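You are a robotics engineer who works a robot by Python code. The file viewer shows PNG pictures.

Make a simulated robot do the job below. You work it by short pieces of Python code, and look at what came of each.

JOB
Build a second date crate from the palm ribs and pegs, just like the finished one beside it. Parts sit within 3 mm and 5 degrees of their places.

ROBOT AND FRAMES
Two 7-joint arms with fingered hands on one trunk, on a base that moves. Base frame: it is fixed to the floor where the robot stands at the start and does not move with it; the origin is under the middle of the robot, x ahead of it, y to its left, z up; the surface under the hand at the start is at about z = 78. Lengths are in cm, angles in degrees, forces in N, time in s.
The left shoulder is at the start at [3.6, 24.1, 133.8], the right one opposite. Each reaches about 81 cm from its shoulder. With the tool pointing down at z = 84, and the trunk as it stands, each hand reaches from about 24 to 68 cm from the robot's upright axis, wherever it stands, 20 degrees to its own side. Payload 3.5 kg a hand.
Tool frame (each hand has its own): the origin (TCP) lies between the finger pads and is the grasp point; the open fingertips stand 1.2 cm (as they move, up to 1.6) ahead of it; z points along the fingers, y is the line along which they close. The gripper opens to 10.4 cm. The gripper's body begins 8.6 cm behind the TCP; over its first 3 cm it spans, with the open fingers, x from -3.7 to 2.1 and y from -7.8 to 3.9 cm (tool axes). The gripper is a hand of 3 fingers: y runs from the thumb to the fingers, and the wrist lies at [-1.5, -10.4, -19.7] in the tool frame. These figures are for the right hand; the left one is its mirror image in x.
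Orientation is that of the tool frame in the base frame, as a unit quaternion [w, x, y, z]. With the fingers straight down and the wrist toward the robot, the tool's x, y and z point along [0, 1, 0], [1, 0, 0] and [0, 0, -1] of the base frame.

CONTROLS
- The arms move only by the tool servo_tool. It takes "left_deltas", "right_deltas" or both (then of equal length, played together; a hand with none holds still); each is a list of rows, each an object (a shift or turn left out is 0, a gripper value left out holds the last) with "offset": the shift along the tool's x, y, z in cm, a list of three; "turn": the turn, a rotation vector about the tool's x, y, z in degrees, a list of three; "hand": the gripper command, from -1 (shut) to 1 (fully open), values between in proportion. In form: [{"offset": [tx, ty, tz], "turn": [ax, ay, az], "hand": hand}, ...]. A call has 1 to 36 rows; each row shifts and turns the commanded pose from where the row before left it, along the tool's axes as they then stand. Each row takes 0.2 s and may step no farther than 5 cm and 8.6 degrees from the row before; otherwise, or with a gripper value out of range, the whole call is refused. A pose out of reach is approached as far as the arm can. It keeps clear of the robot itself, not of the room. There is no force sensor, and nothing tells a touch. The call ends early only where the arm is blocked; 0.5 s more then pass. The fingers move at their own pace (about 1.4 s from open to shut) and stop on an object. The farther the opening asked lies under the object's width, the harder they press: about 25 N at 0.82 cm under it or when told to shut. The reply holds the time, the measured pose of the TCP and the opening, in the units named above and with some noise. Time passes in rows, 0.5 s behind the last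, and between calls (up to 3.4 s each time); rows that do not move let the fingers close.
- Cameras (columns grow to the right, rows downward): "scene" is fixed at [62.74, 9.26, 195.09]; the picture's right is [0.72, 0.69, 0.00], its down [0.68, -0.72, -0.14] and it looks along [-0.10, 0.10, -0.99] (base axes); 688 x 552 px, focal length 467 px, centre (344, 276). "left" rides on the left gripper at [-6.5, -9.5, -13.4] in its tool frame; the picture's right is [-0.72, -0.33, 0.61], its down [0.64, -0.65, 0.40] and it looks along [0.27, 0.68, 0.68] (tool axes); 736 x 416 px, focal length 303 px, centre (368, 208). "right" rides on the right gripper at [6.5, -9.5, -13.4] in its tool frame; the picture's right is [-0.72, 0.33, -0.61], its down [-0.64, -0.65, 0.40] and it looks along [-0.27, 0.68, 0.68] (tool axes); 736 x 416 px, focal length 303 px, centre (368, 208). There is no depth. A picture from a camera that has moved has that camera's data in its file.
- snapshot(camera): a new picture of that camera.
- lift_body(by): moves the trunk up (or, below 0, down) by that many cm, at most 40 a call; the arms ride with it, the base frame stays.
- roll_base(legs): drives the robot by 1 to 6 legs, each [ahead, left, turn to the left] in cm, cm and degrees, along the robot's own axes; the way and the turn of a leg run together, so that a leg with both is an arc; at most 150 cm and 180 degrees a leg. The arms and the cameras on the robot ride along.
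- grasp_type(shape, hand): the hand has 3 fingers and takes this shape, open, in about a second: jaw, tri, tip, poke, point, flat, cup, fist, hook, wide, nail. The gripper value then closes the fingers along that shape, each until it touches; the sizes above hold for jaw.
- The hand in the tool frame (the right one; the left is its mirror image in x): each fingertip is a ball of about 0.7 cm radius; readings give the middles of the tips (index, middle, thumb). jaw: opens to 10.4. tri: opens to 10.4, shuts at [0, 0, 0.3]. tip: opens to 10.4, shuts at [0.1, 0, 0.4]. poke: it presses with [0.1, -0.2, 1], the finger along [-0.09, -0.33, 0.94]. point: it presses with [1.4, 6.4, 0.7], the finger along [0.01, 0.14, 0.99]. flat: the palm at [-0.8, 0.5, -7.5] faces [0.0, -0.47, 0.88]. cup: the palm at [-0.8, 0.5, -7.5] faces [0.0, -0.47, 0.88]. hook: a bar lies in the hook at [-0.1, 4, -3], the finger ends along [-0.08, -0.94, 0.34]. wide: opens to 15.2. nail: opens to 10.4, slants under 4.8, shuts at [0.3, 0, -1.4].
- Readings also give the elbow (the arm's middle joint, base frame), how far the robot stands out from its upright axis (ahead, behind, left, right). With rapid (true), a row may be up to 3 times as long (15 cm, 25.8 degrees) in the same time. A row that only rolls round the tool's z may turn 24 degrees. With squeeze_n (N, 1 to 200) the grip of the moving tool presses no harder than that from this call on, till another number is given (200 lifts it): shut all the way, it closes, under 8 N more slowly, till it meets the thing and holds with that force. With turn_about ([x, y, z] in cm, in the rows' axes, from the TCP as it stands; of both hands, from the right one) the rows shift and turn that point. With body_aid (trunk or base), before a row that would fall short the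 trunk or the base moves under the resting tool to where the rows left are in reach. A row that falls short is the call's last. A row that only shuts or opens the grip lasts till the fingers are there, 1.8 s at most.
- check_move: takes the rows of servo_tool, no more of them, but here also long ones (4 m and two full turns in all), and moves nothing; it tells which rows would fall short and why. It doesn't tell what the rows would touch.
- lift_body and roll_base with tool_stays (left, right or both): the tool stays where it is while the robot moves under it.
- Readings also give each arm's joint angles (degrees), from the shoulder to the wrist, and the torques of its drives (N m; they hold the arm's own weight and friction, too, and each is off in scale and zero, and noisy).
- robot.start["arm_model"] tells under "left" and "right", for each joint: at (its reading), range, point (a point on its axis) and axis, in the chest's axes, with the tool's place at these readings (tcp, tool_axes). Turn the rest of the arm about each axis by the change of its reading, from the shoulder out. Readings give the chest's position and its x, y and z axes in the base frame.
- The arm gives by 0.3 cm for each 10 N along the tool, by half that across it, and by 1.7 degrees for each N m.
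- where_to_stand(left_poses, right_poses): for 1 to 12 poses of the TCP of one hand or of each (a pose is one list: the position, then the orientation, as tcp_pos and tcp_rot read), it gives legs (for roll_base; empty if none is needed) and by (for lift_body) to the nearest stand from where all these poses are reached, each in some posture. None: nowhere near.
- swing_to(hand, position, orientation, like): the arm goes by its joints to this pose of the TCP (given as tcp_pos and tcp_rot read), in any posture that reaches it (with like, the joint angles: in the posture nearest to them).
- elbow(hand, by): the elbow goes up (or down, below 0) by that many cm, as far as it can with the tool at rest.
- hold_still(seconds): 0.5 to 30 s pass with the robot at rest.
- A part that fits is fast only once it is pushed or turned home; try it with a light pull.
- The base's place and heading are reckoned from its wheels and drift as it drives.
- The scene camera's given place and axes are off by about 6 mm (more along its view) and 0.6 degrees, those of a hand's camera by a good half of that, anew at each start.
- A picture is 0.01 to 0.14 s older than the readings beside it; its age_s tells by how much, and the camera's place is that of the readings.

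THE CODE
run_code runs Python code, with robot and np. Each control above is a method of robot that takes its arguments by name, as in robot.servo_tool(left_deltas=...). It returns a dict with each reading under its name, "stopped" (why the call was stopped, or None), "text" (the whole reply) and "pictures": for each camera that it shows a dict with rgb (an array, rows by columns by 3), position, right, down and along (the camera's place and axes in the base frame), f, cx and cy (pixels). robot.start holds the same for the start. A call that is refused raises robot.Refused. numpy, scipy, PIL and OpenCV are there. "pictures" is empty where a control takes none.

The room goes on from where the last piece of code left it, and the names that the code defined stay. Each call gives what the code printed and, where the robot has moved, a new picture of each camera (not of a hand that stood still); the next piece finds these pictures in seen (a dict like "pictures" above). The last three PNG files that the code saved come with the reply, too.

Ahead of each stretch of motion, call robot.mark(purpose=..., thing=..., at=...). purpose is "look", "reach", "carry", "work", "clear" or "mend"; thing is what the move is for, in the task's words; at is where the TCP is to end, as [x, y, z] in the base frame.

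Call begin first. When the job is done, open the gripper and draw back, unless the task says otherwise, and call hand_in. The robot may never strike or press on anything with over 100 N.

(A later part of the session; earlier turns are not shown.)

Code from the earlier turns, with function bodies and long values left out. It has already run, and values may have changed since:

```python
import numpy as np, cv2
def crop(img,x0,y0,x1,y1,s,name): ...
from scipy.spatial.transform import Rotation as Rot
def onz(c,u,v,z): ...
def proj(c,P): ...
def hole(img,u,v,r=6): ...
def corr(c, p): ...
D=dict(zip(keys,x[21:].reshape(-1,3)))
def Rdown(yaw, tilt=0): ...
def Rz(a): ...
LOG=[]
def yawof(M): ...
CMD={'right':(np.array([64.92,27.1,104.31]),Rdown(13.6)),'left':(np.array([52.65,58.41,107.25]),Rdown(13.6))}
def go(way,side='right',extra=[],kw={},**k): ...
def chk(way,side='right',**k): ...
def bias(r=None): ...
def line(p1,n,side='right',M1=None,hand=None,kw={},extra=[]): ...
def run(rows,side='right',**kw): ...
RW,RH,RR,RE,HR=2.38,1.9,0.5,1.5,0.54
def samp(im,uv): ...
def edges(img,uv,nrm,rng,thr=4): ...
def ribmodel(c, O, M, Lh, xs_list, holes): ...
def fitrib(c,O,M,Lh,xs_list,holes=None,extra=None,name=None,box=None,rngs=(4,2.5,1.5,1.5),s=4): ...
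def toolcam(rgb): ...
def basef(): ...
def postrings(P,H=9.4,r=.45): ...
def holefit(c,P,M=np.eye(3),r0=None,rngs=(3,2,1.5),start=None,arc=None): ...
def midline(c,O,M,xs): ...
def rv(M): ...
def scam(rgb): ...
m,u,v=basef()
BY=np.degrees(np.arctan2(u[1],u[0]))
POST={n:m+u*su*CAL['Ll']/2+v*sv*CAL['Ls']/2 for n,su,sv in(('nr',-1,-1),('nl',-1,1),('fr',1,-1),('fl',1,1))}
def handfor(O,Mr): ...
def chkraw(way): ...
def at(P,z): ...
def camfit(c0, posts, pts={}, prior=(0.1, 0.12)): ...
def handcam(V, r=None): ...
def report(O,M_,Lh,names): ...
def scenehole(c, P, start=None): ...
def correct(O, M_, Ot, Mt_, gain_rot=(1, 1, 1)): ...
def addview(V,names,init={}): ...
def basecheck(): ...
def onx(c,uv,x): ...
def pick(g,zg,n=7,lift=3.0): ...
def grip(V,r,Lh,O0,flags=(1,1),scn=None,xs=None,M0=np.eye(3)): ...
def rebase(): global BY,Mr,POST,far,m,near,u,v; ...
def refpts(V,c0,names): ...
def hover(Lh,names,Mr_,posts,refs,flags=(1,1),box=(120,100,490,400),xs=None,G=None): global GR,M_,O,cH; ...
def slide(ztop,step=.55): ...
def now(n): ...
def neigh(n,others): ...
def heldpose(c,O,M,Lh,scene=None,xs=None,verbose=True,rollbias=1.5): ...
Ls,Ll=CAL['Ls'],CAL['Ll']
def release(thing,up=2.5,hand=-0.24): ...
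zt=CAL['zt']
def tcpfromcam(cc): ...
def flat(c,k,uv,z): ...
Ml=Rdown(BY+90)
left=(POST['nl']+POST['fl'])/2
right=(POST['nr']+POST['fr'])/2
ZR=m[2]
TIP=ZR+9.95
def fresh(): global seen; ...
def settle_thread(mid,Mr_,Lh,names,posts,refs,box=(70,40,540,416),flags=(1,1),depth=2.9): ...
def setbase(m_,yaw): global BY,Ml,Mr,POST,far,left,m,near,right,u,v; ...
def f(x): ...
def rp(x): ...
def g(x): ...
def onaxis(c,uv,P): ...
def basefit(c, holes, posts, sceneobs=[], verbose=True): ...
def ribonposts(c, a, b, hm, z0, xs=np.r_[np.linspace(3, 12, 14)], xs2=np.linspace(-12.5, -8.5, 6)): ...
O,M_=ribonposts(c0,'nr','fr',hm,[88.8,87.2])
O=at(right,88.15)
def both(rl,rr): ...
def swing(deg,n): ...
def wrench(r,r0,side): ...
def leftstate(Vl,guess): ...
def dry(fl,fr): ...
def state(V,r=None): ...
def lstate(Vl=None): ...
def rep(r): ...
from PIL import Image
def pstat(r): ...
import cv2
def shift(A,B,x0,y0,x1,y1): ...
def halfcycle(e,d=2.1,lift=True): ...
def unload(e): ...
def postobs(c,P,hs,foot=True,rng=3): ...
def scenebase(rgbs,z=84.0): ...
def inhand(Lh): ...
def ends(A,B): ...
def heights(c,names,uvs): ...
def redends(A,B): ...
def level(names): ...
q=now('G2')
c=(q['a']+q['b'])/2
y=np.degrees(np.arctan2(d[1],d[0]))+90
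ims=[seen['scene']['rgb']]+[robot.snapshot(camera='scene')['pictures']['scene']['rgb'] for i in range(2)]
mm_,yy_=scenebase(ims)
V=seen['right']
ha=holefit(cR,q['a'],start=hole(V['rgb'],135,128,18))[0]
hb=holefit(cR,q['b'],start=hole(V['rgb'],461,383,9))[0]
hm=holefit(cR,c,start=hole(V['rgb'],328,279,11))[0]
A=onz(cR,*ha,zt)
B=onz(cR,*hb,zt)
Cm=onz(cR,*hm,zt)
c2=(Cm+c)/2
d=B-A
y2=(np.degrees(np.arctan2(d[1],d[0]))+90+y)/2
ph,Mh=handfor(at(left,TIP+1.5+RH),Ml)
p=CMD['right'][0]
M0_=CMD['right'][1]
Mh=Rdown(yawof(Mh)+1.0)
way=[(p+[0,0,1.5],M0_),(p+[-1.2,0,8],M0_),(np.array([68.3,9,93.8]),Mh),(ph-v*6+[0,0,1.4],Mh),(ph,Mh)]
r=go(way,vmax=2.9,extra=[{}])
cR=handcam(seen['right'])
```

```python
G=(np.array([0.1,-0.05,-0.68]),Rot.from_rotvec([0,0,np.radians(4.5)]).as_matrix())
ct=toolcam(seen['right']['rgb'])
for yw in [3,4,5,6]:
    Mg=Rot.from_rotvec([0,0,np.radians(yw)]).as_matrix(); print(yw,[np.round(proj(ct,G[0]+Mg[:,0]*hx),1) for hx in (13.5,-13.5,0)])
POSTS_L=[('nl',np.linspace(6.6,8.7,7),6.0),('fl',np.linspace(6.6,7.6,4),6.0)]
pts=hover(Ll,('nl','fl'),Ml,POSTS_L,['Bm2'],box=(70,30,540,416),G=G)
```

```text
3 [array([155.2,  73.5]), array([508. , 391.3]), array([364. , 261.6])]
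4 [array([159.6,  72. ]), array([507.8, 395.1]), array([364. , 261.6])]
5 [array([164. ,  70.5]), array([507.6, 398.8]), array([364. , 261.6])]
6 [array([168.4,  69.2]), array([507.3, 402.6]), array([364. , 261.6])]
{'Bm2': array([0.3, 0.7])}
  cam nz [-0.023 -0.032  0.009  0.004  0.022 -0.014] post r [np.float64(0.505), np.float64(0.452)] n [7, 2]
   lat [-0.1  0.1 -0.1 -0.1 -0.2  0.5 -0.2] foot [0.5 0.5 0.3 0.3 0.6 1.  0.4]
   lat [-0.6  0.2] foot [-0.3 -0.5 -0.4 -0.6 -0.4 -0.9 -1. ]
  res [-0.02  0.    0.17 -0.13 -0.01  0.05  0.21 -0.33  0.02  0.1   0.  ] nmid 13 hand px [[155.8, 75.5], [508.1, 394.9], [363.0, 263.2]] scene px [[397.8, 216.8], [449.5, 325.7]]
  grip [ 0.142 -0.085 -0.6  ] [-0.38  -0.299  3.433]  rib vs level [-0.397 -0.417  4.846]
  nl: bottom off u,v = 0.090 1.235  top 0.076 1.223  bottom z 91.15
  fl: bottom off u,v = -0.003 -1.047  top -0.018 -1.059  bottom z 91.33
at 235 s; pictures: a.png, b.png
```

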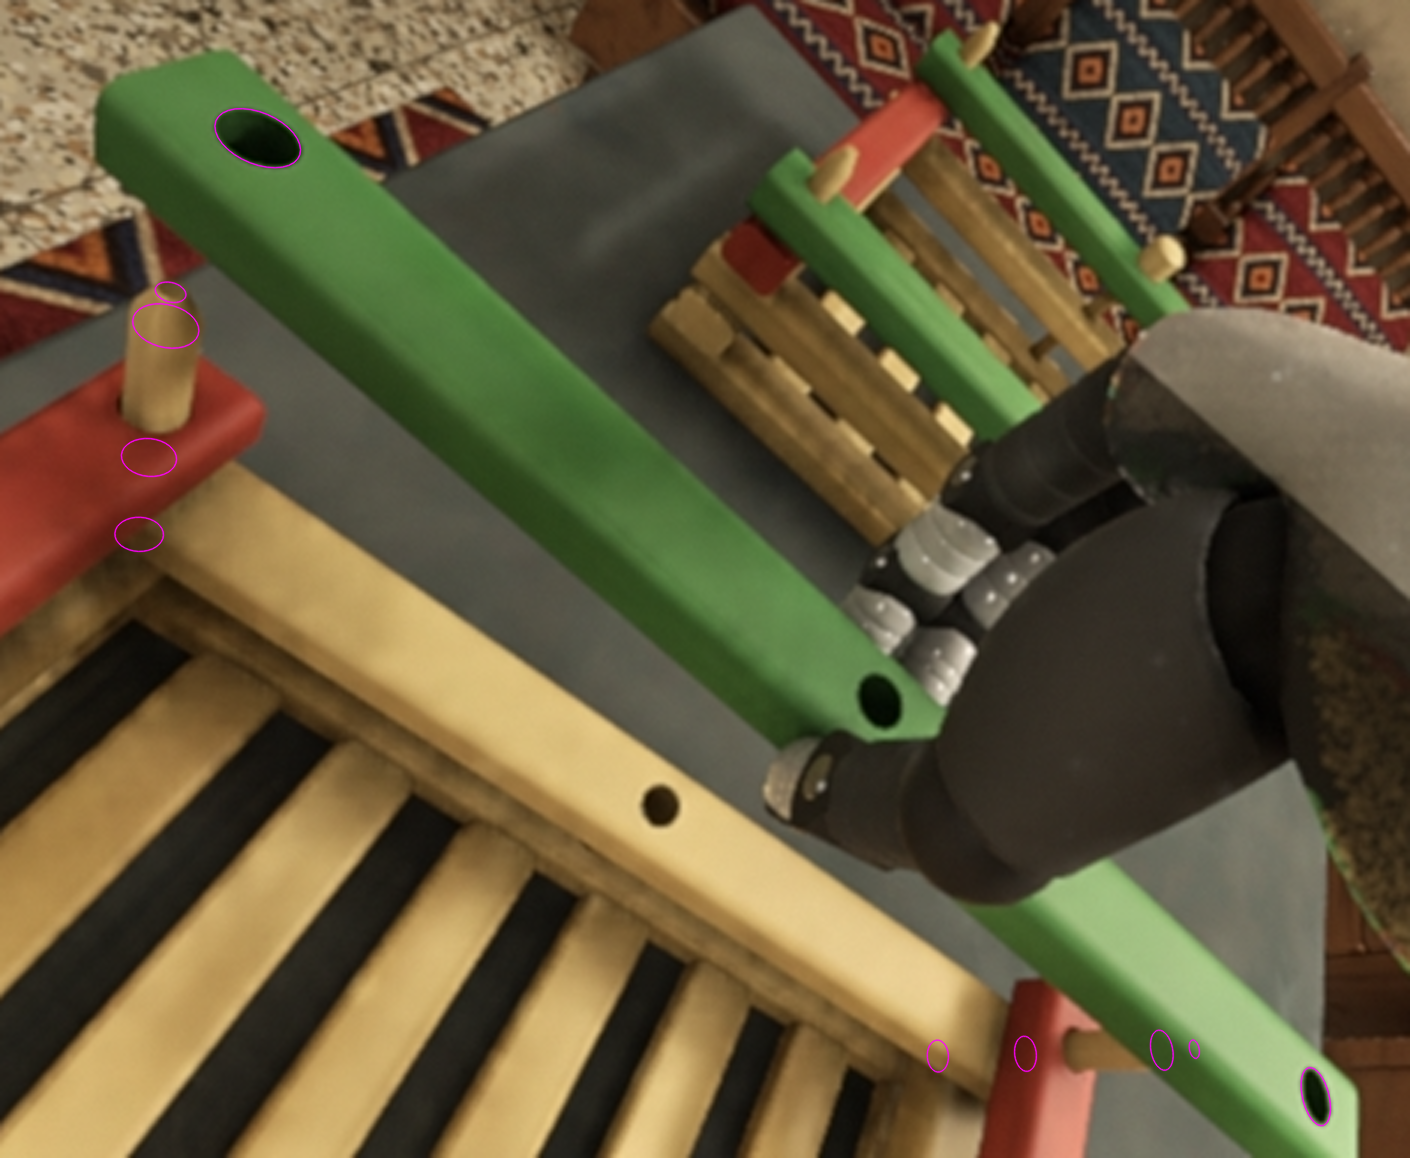

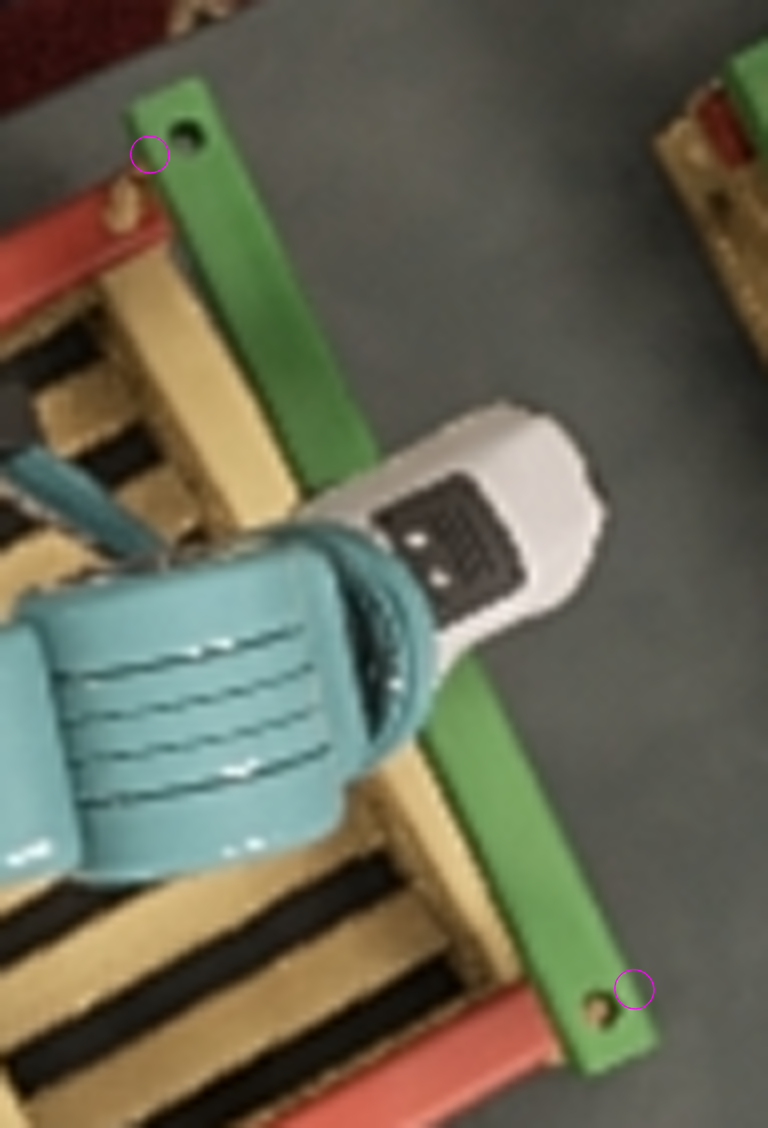

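```python
p1,M1=correct(O,M_,at(left,TIP+.6+RH),Ml,(0,.9,1));print('corr',p1-CMD['right'][0])
run(line(p1,5,M1=M1)+[{}]);fresh()
POSTS_L=[('nl',np.linspace(6.6,8.5,7),6.0),('fl',np.linspace(6.6,7.6,4),6.0)]
pts=hover(Ll,('nl','fl'),Ml,POSTS_L,['Bm2'],box=(70,30,540,416))
```

```text
corr [-0.053 -0.062 -0.701]
6 rows
t 236.1 stopped None tcp [65.37 34.11 91.89] yaw 75.75 z-axis [ 0.002 -0.002 -1.   ] | meas-cmd [ 0.025  0.119 -0.062] [-0.213 -0.43   0.121]
  gap 1.61 tips [[0.63, 1.52, 0.36], [-1.08, 1.54, 0.36], [0.0, -1.76, 0.33]] q [33.9, 34.1, -47.6, 93.1, 60.6, -58.1, -26.6] tau [11.03, 1.8, 4.55, 3.7, 0.45, 0.41, 0.04] elbow [45.89, 2.16, 112.52] chest [20.07, 36.44, 134.1]
{'Bm2': array([-1. ,  0.6])}
  cam nz [ 0.049 -0.019  0.028 -0.017  0.079 -0.031] post r [np.float64(0.513), np.float64(0.504)] n [4, 4]
   lat [-0.   0.2  0.1 -1.2] foot [0.5 0.6 0.6 0.6 0.7 1.  0.2]
   lat [-0.5 -0.2  0.2  0.1] foot [-0.2 -1.1 -1.7 -1.1 -0.9 -0.9 -0.6]
  res [-0.03 -0.01  0.27  0.05 -0.01  0.05  0.16 -0.22 -0.02  0.04  0.  ] nmid 13 hand px [[147.4, 79.6], [508.4, 386.4], [363.9, 263.6]] scene px [[390.9, 221.0], [455.4, 322.6]]
  grip [-0.031 -0.085 -0.578] [-0.325 -0.145  1.177]  rib vs level [-0.235 -0.267 -2.274]
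  nl: bottom off u,v = 0.113 -0.483  top 0.104 -0.491  bottom z 90.50
  fl: bottom off u,v = 0.095 0.588  top 0.086 0.580  bottom z 90.63
at 236 s; pictures: scene, right, a.png, b.png
```

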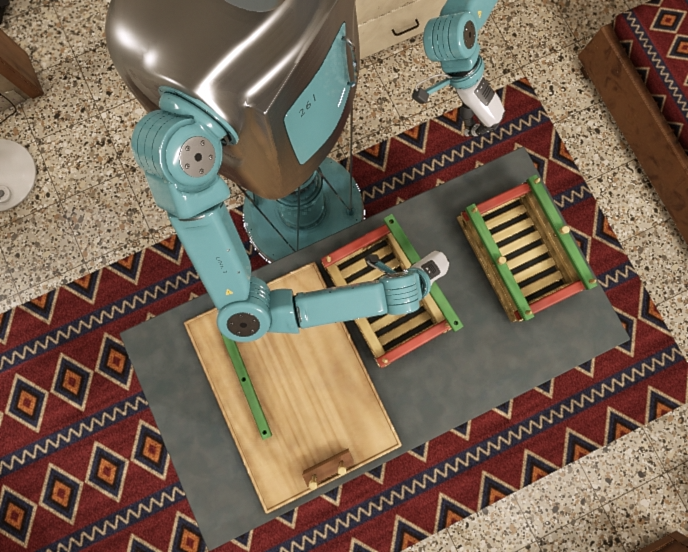

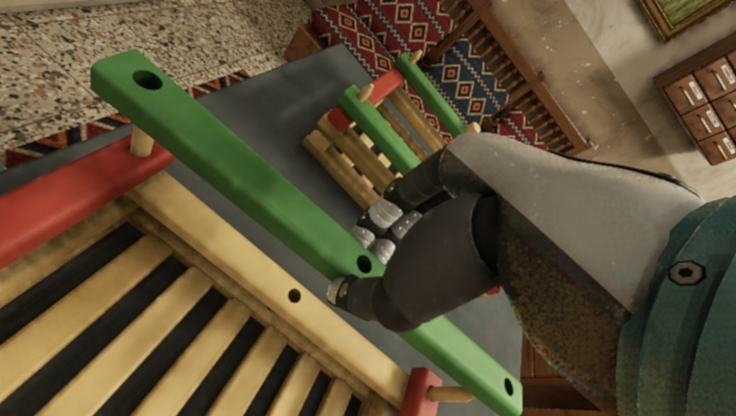

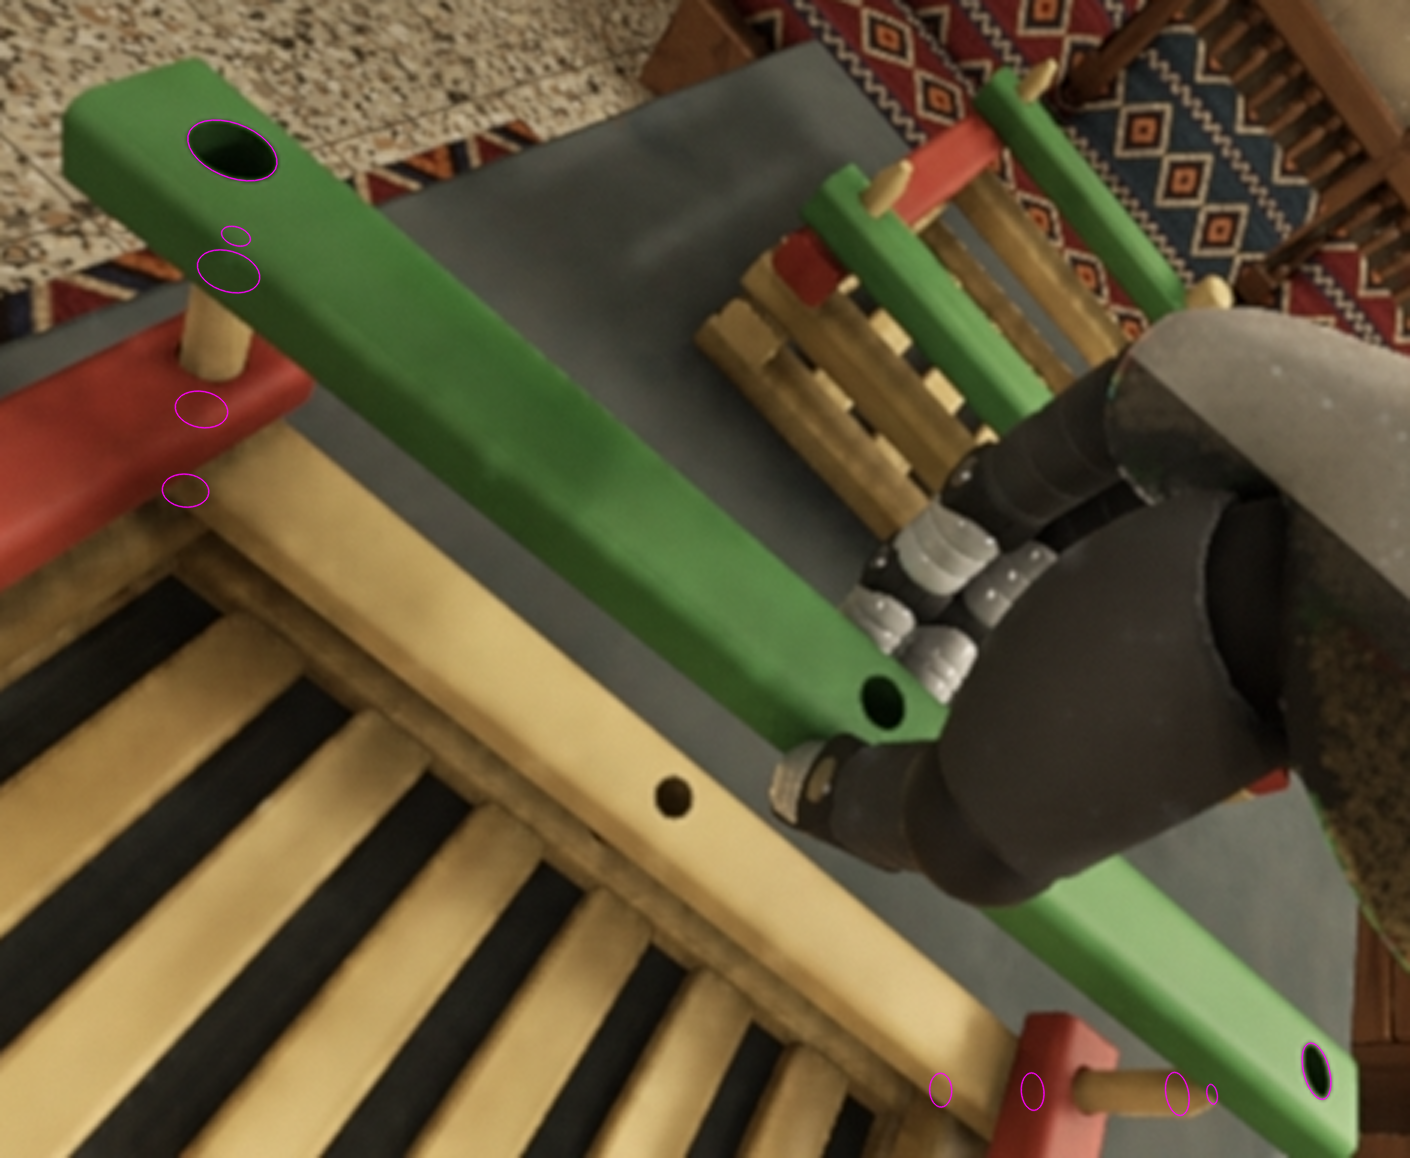

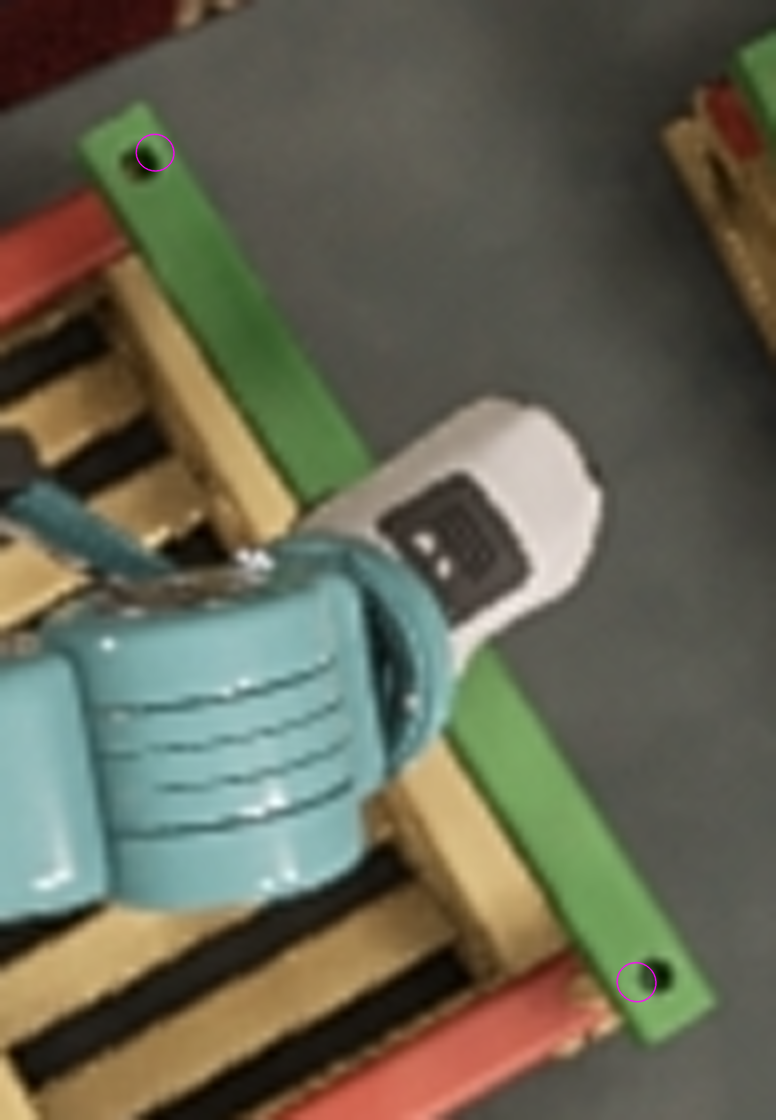

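```python
p1,M1=correct(O,M_,at(left,TIP+.5+RH),Ml,(0,.7,1));print('corr',p1-CMD['right'][0])
run(line(p1,4,M1=M1)+[{}]);fresh()
pts=hover(Ll,('nl','fl'),Ml,POSTS_L,['Bm2'],box=(70,30,540,416))
```

```text
corr [-0.107 -0.011 -0.129]
5 rows
t 237.2 stopped None tcp [65.43 34.01 91.67] yaw 73.67 z-axis [-0.003  0.005 -1.   ] | meas-cmd [ 0.192  0.03  -0.154] [ 0.097 -0.319  0.318]
  gap 1.61 tips [[0.63, 1.52, 0.36], [-1.08, 1.54, 0.36], [0.0, -1.76, 0.33]] q [33.0, 34.3, -47.2, 93.9, 59.0, -57.5, -23.9] tau [9.8, 1.61, 4.68, 4.26, 0.3, 0.61, 0.17] elbow [45.52, 2.17, 112.13] chest [20.07, 36.43, 134.1]
{'Bm2': array([-0.7,  1.4])}
  cam nz [ 0.033 -0.053 -0.011 -0.008  0.076  0.021] post r [np.float64(0.509), np.float64(0.478)] n [6, 4]
   lat [ 0.1  0.1 -0.1  0.1  0.1 -1.4] foot [0.1 0.4 0.4 0.5 0.5 1.3 0.2]
   lat [ 0.   0.1 -0.  -0.9] foot [-0.2 -0.9 -0.6 -0.5 -0.9 -0.9 -0.9]
  res [-0.04  0.02  0.19 -0.19 -0.02  0.04  0.13 -0.07  0.05  0.04 -0.  ] nmid 14 hand px [[147.4, 79.7], [508.3, 386.2], [363.9, 263.6]] scene px [[392.4, 220.4], [452.7, 323.9]]
  grip [ 0.063 -0.154 -0.707] [-0.181 -0.118  1.265]  rib vs level [-0.371  0.148 -0.11 ]
  nl: bottom off u,v = 0.085 -0.121  top 0.090 -0.134  bottom z 90.51
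  fl: bottom off u,v = 0.089 -0.069  top 0.094 -0.082  bottom z 90.44
at 237 s; pictures: scene, a.png, b.png
```

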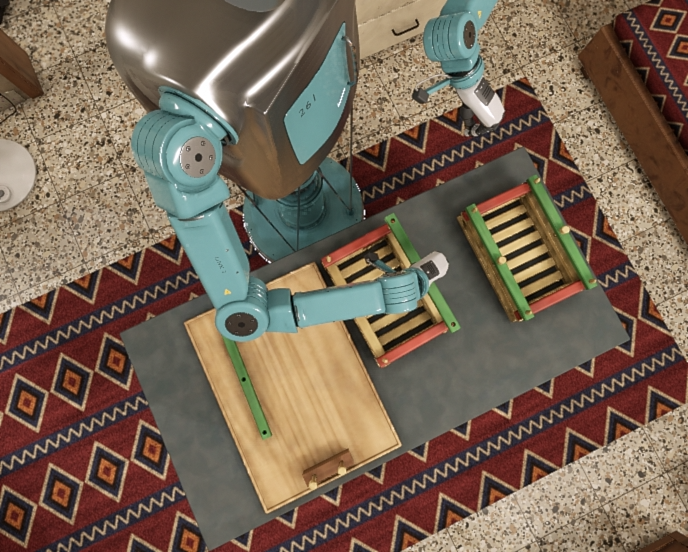

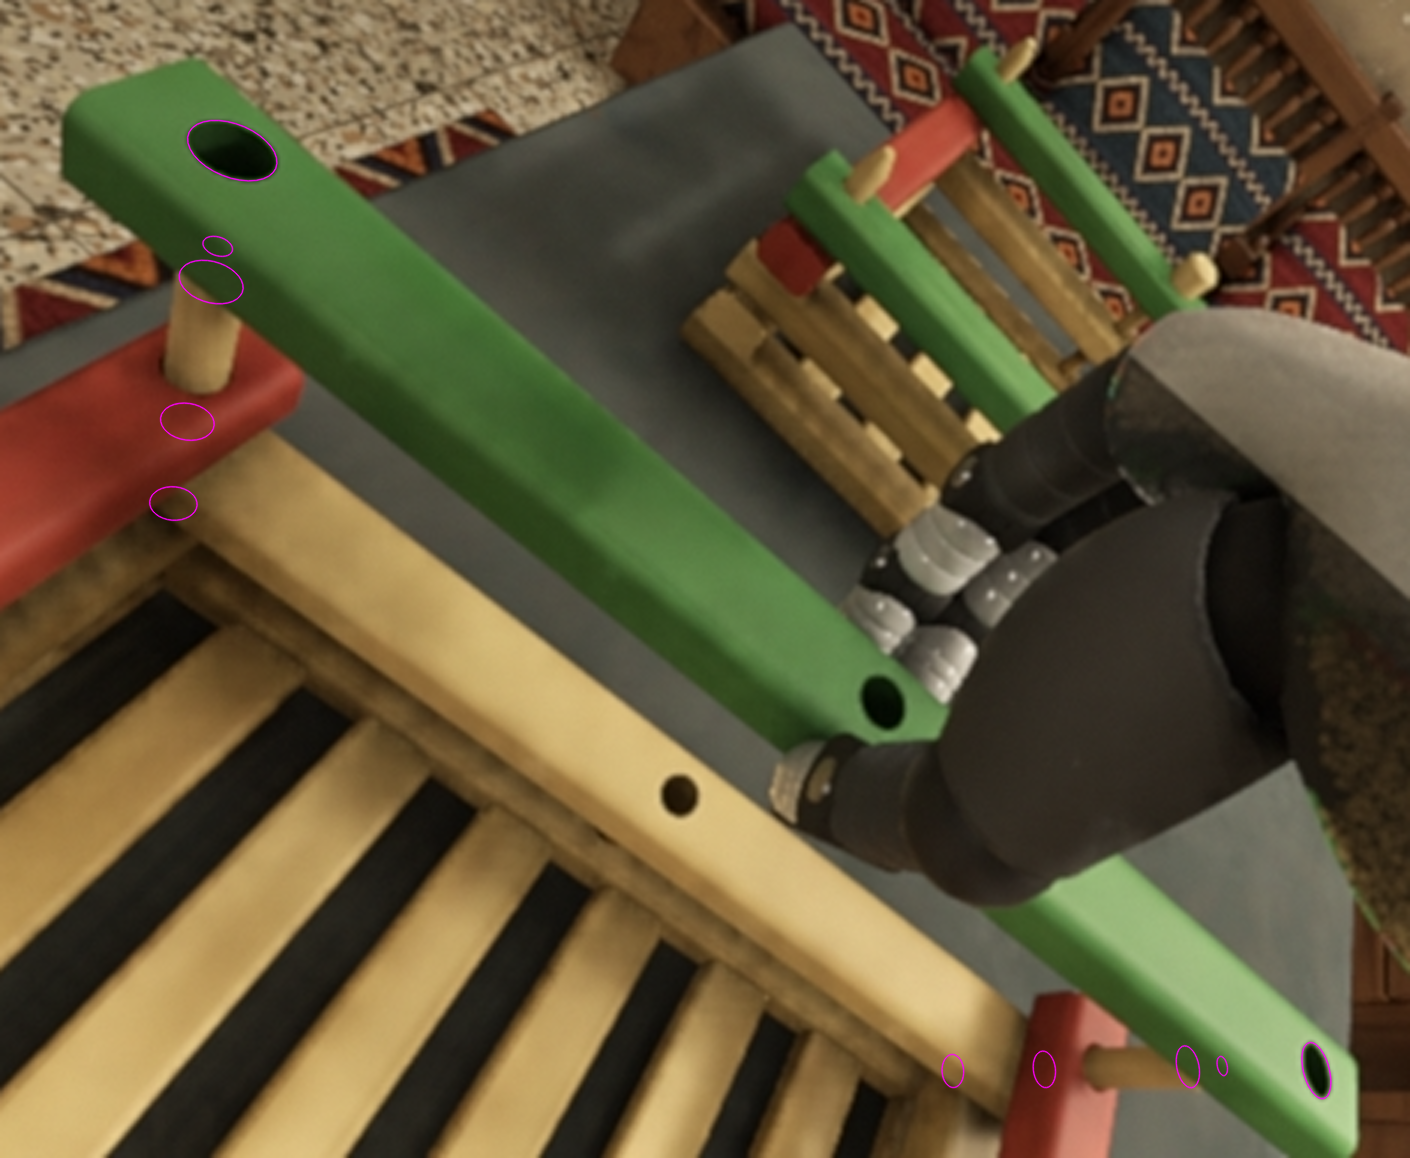

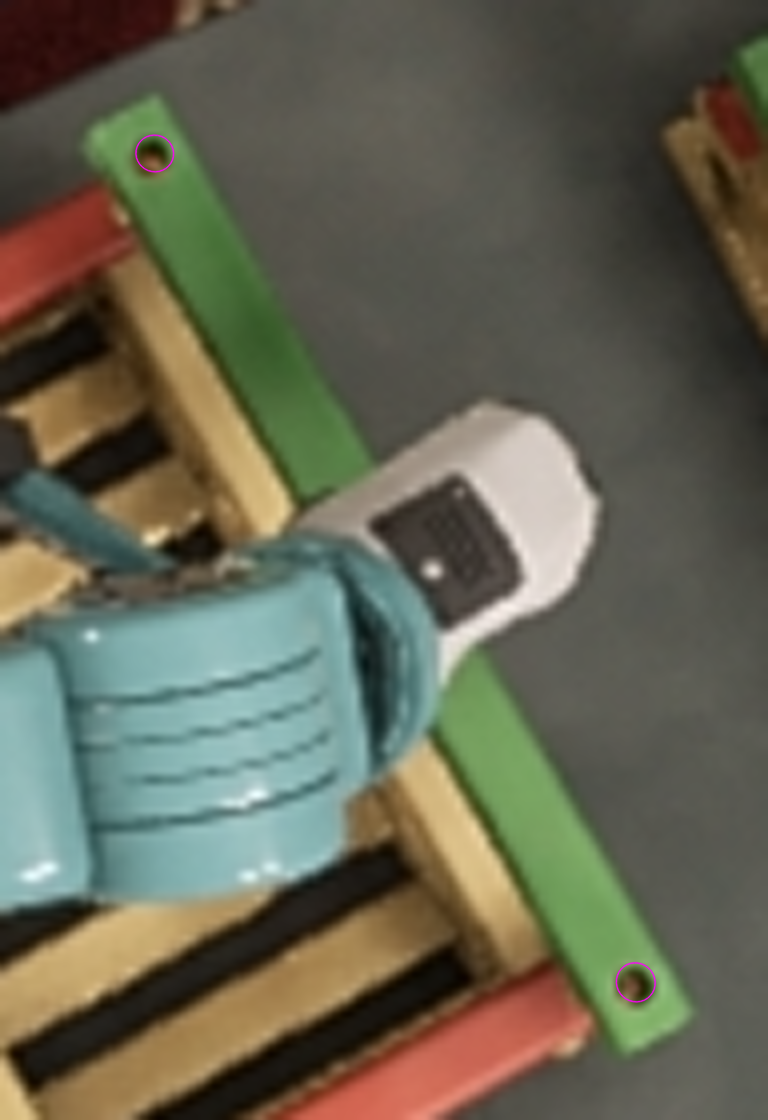

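```python
rbefore=LOG[-1]; Abefore=seen['right']['rgb'].copy(); H0=[np.array([147.4,79.7]),np.array([508.3,386.2]),np.array([363.9,263.6])]; nz=np.array([.03,-.035,.01,-.01,.06,0])
def greenshift(A,B,box):
    def gr(I):
        I=I.astype(np.float32); return np.clip((I[...,1]-I[...,0])/(I.sum(2)+20)*8,0,1).astype(np.float32)
    x0,y0,x1,y1=box;W=np.array([[1,0,x0],[0,1,y0]],np.float32)
    cc,W=cv2.findTransformECC(gr(A)[y0:y1,x0:x1],gr(B),W,cv2.MOTION_TRANSLATION,(3,200,1e-6),None,3)
    return np.array([W[0,2]-x0,W[1,2]-y0])
def levelG(names,mid):
    fresh(); B=seen['right']['rgb']
    print('F',wrench(LOG[-1],rbefore,'right')[0])
    x,y=int(H0[0][0]),int(H0[0][1]); s0=greenshift(Abefore,B,(x-65,y-38,x-18,y+20))
    x,y=int(H0[1][0]),int(H0[1][1]); s1=greenshift(Abefore,B,(x-25,y+10,x+22,min(414,y+34)))
    hm=hole(B,*H0[2],12)-hole(Abefore,*H0[2],12); print(s0,s1,hm)
    c0=corr(handcam(seen['right']),nz); POST['mid']=mid
    hz=heights(c0,names+('mid',),[H0[0]+s0,H0[1]+s1,H0[2]+hm]); del POST['mid']
    t=np.degrees((hz[0]-hz[1])/27); print('tilt',t,'near-mid',np.degrees((hz[0]-hz[2])/13.5))
    crop(B,70,20,560,416,3,'/tmp/a.png'); return hz,t
p1,M1=correct(O,M_,at(left,TIP+.3+RH),Ml,(0,0.3,.7));d=p1-CMD['right'][0];p1=CMD['right'][0]+d*[.8,.8,1]; print(d)
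r=run(line(p1,1,M1=M1)+line(p1-[0,0,2.1],7))
hz,t=levelG(('nl','fl'),left)
```

```text
[-0.054  0.131 -0.238]
8 rows
t 239.6 stopped None tcp [65.23 34.08 89.37] yaw 73.32 z-axis [-0.003  0.005 -1.   ] | meas-cmd [ 0.036 -0.004 -0.116] [ 0.109 -0.277  0.038]
  gap 1.62 tips [[0.63, 1.52, 0.36], [-1.08, 1.54, 0.36], [0.0, -1.76, 0.33]] q [31.9, 32.7, -47.9, 90.2, 58.6, -54.7, -26.2] tau [10.81, 1.55, 5.0, 4.4, 0.33, 0.64, 0.06] elbow [45.2, 2.7, 111.63] chest [20.07, 36.43, 134.1]
F [-0.184  0.54  -1.296]
[0.008 5.77 ] [5.547 0.097] [0.221 0.02 ]
   nl z 89.76 res [-2.  -0.3]
   fl z 90.48 res [-0. -1.]
   mid z 90.11 res [-0.2 -0.4]
tilt -1.5378542107841175 near-mid -1.5275723939704906
at 240 s; pictures: scene, right, a.png
```

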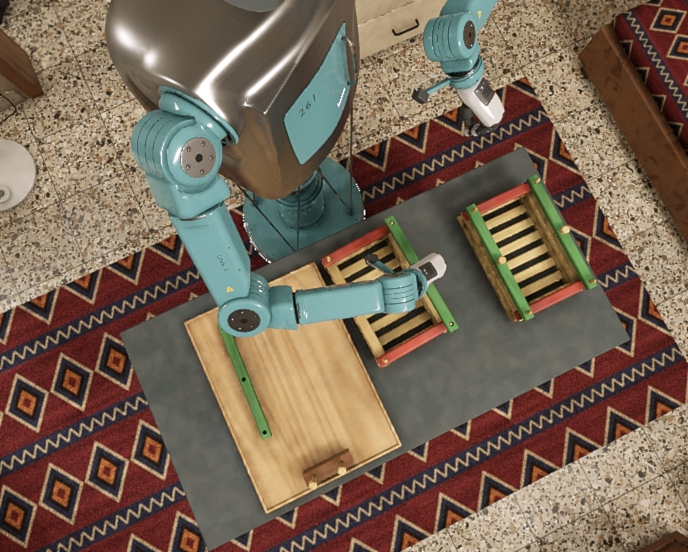

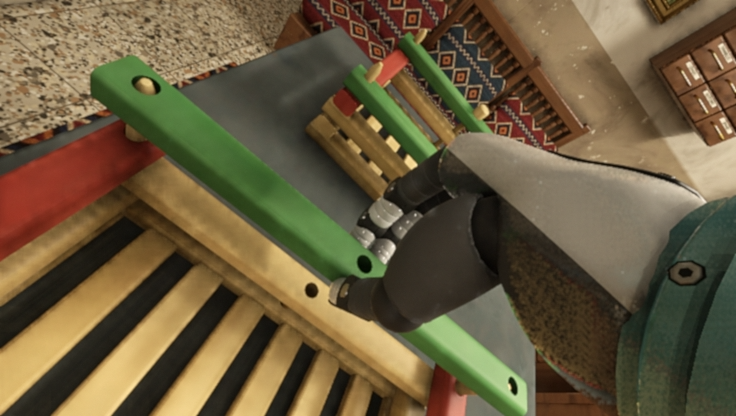

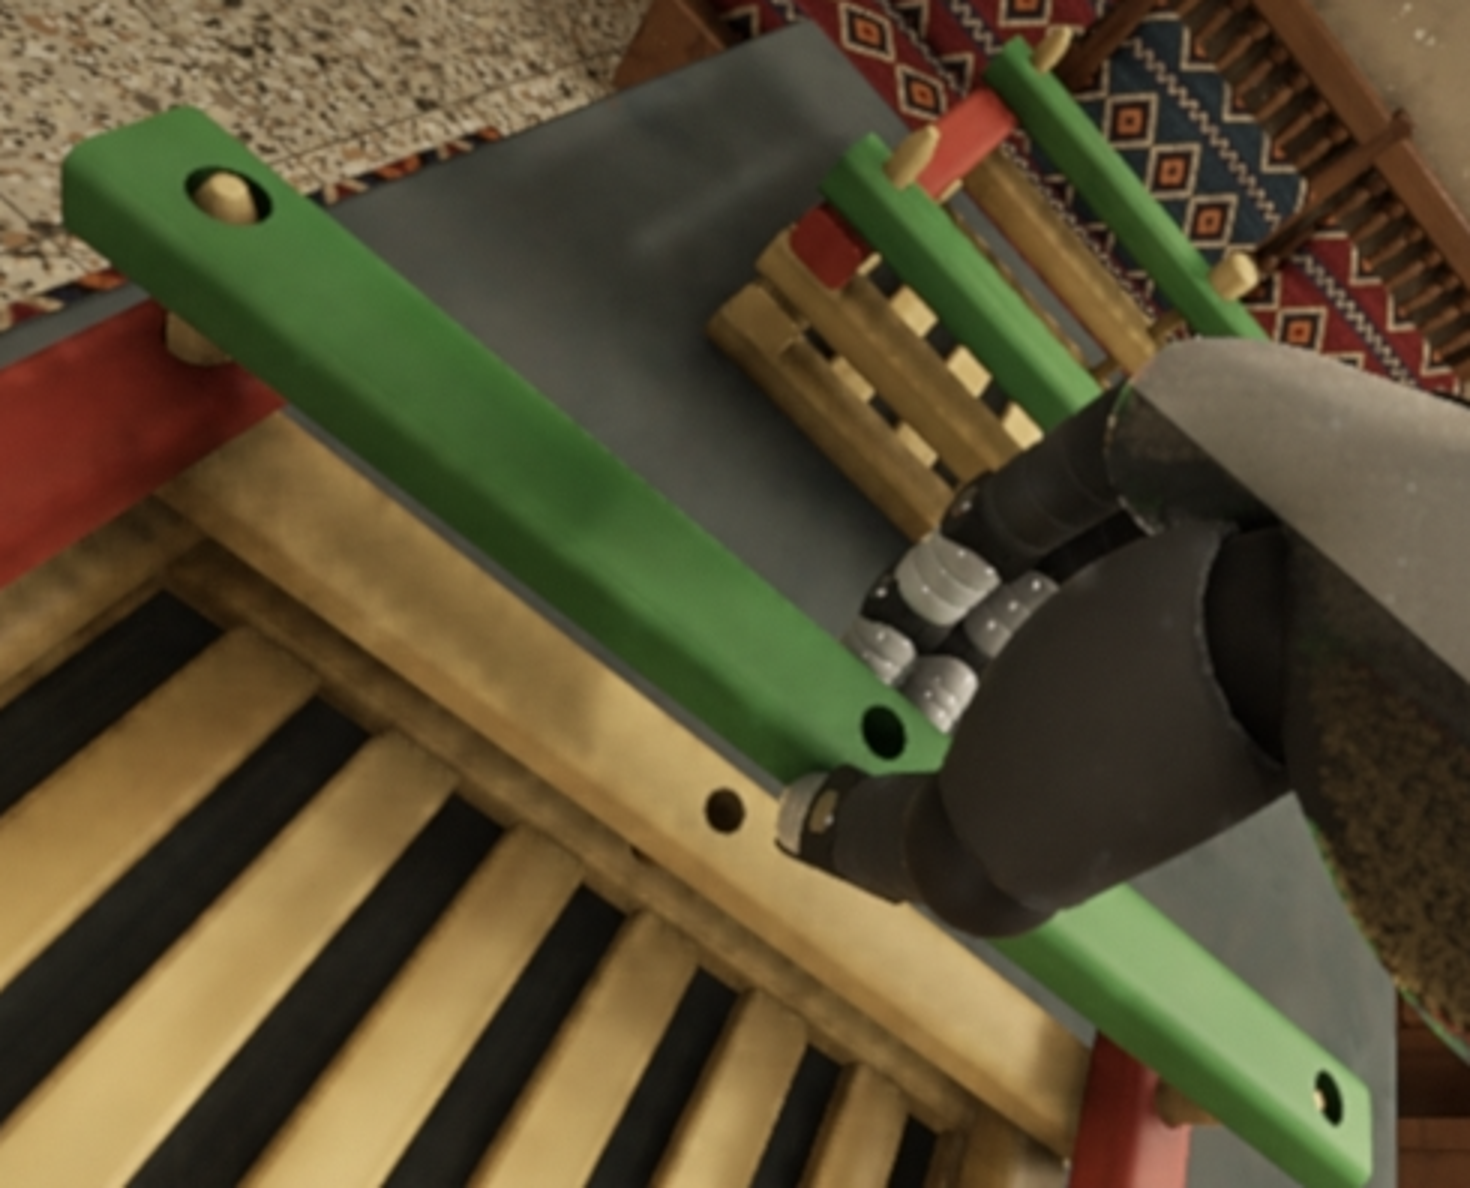

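```python
c0=corr(handcam(seen['right']),nz)
for n,z in (('nl',89.76),('fl',90.48)):
    P=at(POST[n],z); print(n,'du',proj(c0,P+.1*u)-proj(c0,P),'dv',proj(c0,P+.1*v)-proj(c0,P),'dz',proj(c0,P+[0,0,.1])-proj(c0,P))
print(refpts(seen['right'],c0,['Bm2']))
cs=scam(seen['scene']['rgb'])
for n,z in (('nl',89.76),('fl',90.48)):
    P=onz(cs,*scenehole(cs,at(POST[n],z)),z); print(n,(P-POST[n])@u,(P-POST[n])@v)
crop(seen['right']['rgb'],110,60,190,150,12,'/tmp/a.png')
crop(seen['right']['rgb'],440,355,540,416,12,'/tmp/b.png')
```

```text
nl du [1.98  1.659] dv [ 1.855 -0.785] dz [ 0.254 -1.515]
fl du [0.897 0.762] dv [ 0.009 -1.57 ] dz [ 1.421 -0.021]
{'Bm2': array([0.4, 1.4])}
{'Bm2': array([311.256, 289.808])}
nl -0.041099578988070415 0.027661542849488442
fl -0.010954848757409194 -0.005749984716425853
at 240 s; pictures: a.png, b.png
```

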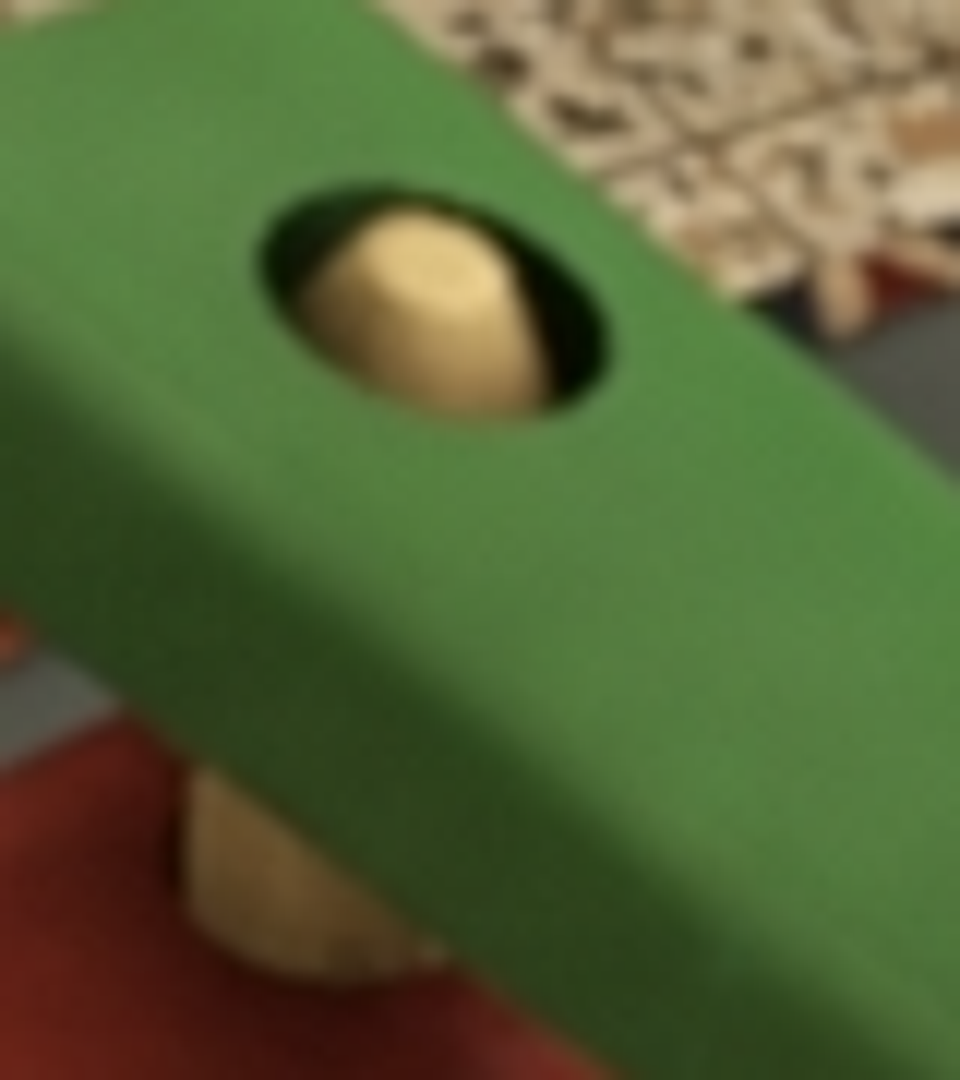

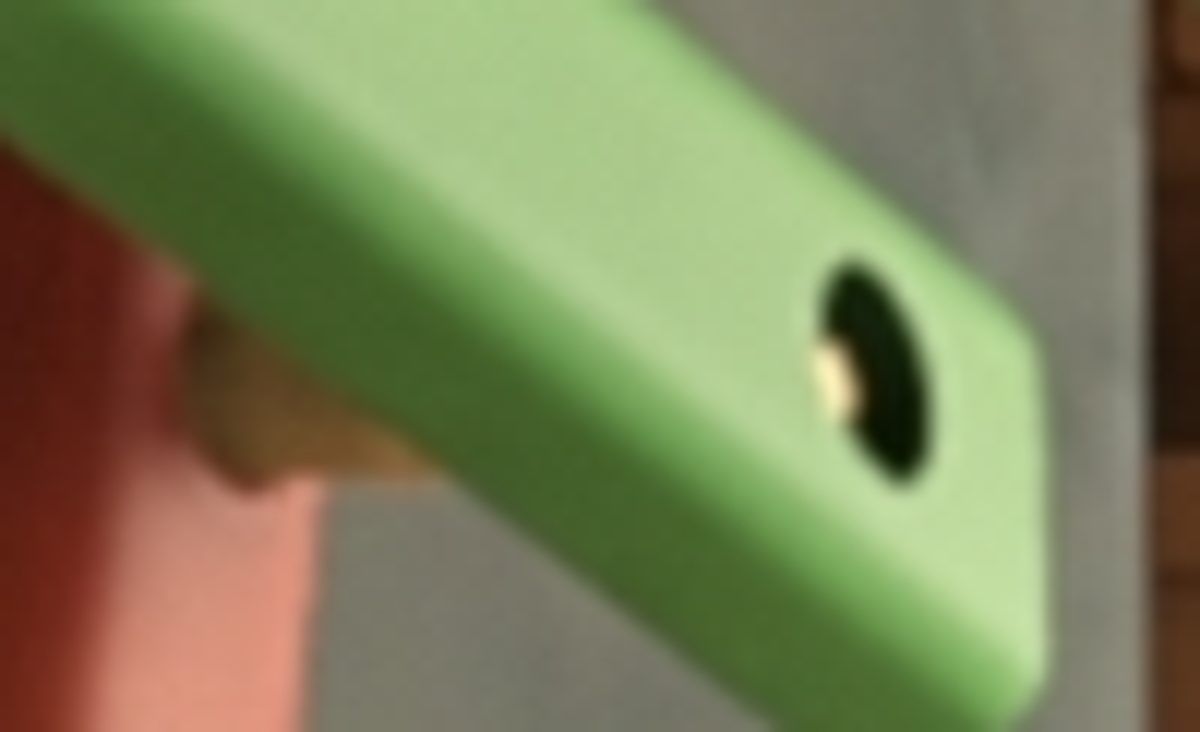

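```python
p0,M0_=CMD['right']
M1=Rz(-0.15)@M0_@Rot.from_rotvec([0,np.radians(1.2),0]).as_matrix()
p1=p0-0.04*v+0.02*u
r=run(line(p1-[0,0,0.3],2,M1=M1)+line(p1-[0,0,0.8],2))
hz,t=levelG(('nl','fl'),left)
```

```text
4 rows
t 240.8 stopped None tcp [65.33 34.02 88.63] yaw 73.21 z-axis [-0.023  0.005 -1.   ] | meas-cmd [ 0.129 -0.02  -0.056] [-0.185 -0.275  0.077]
  gap 1.62 tips [[0.63, 1.52, 0.36], [-1.08, 1.54, 0.36], [0.0, -1.76, 0.33]] q [31.9, 32.1, -48.0, 88.2, 59.7, -54.4, -27.4] tau [9.76, 1.69, 4.45, 3.99, 0.39, 0.53, 0.04] elbow [44.97, 3.01, 111.66] chest [20.07, 36.44, 134.1]
F [0.141 0.076 0.494]
[-1.329  5.791] [ 4.776 -1.355] [0.328 0.057]
   nl z 89.18 res [-1.8 -0.2]
   fl z 89.43 res [-0. -1.]
   mid z 89.35 res [-0.8 -1.5]
tilt -0.5467000110811202 near-mid -0.7254370990038969
at 241 s; pictures: scene, right, a.png
```

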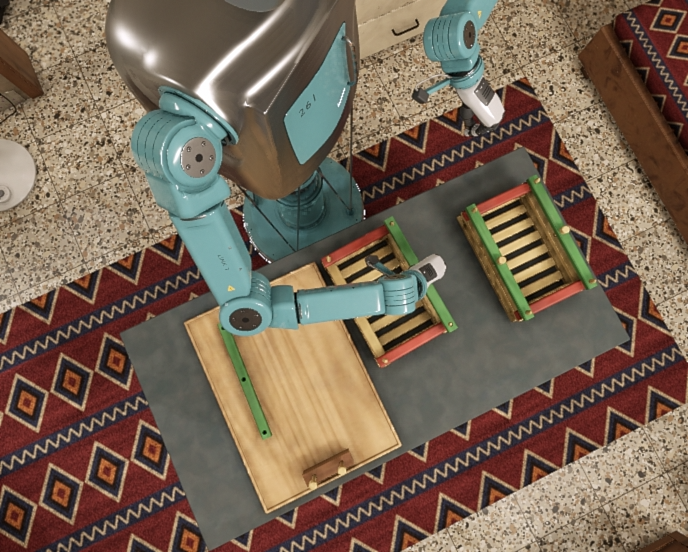

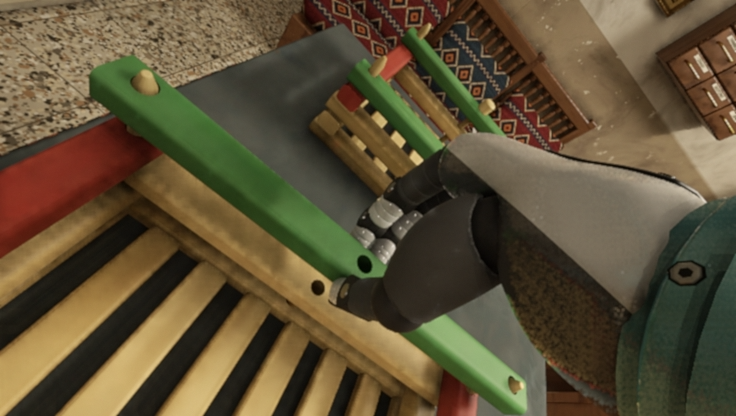

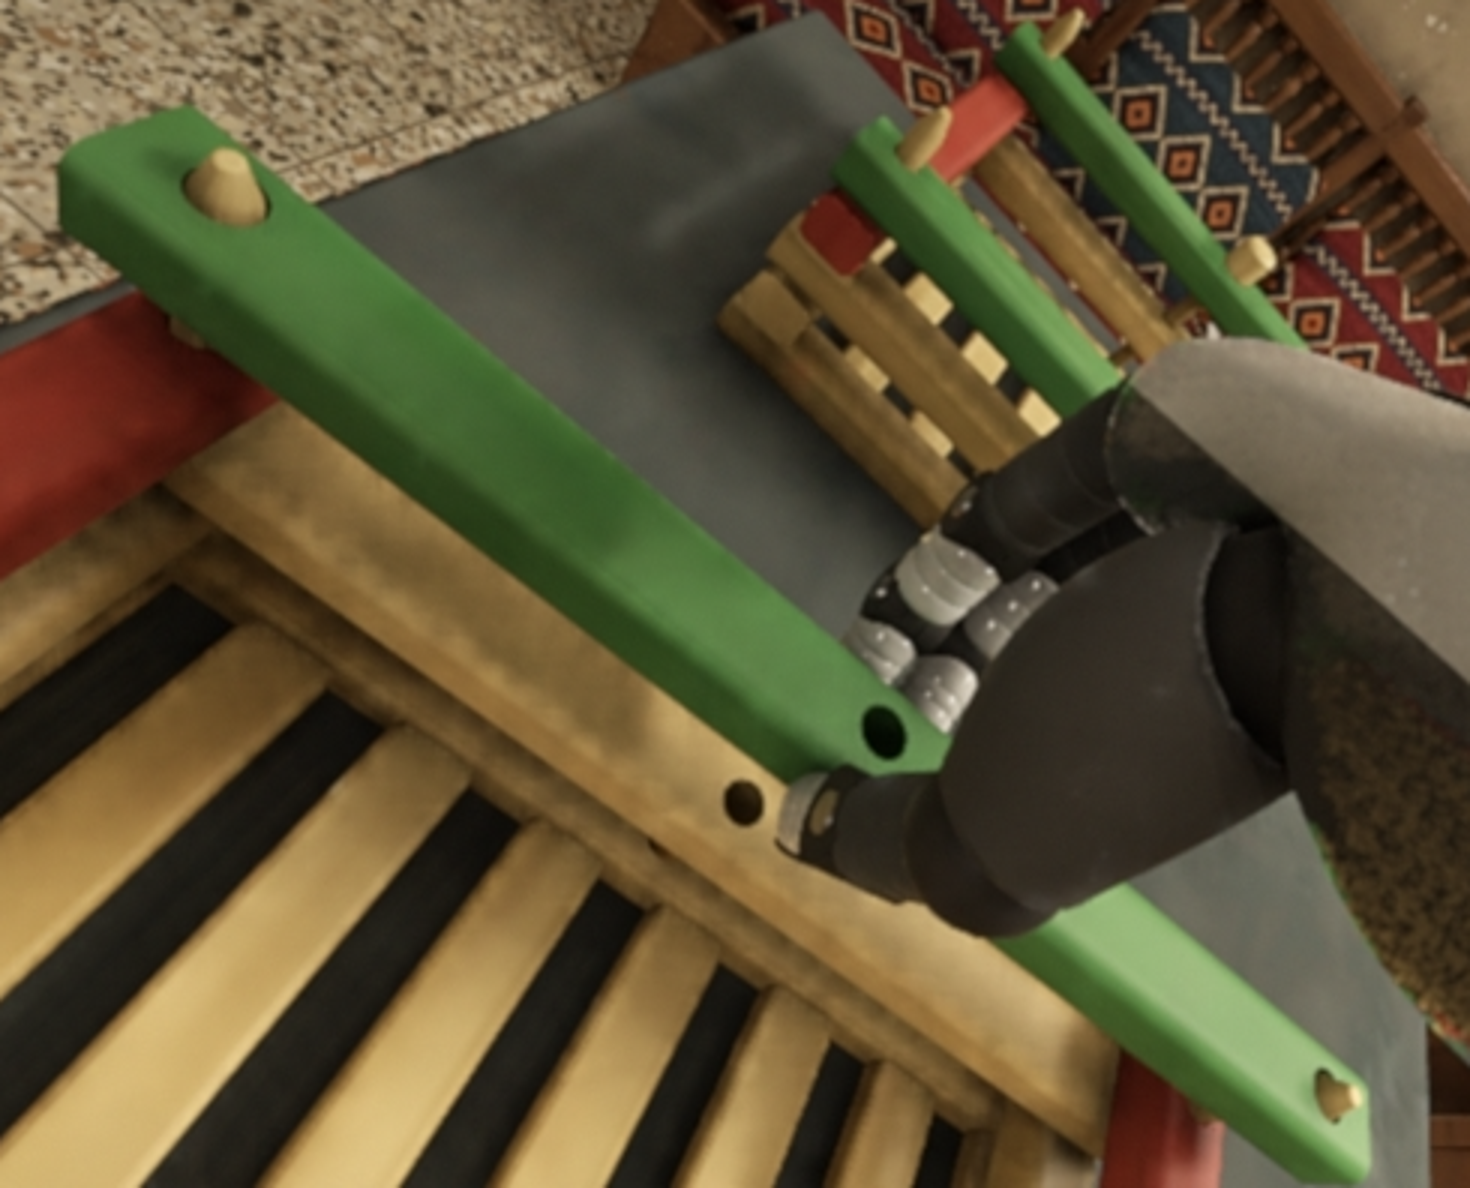

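```python
p0,M0_=CMD['right']
M1=M0_@Rot.from_rotvec([0,np.radians(0.4),0]).as_matrix()
r=run(line(p0-[0,0,0.3],1,M1=M1)+line(p0-[0,0,1.4],4))
hz,t=levelG(('nl','fl'),left)
```

```text
5 rows
t 242.0 stopped None tcp [65.37 34.1  87.32] yaw 73.2 z-axis [-0.029  0.012 -1.   ] | meas-cmd [0.169 0.06  0.034] [ 0.09  -0.368  0.072]
  gap 1.62 tips [[0.63, 1.52, 0.36], [-1.08, 1.54, 0.36], [0.0, -1.76, 0.33]] q [31.4, 31.2, -48.2, 85.4, 60.6, -52.6, -29.7] tau [8.84, 1.46, 3.55, 3.57, 0.33, 0.54, 0.02] elbow [45.03, 3.44, 111.32] chest [20.06, 36.43, 134.11]
F [-0.238 -1.393  3.668]
[-1.64   7.476] [ 7.117 -1.198] [0.315 0.04 ]
   nl z 87.93 res [-1.5 -0.2]
   fl z 88.12 res [0.  1.1]
   mid z 88.05 res [0.2 0.4]
tilt -0.3942055582212125 near-mid -0.5068481975120191
at 242 s; pictures: scene, right, a.png
```

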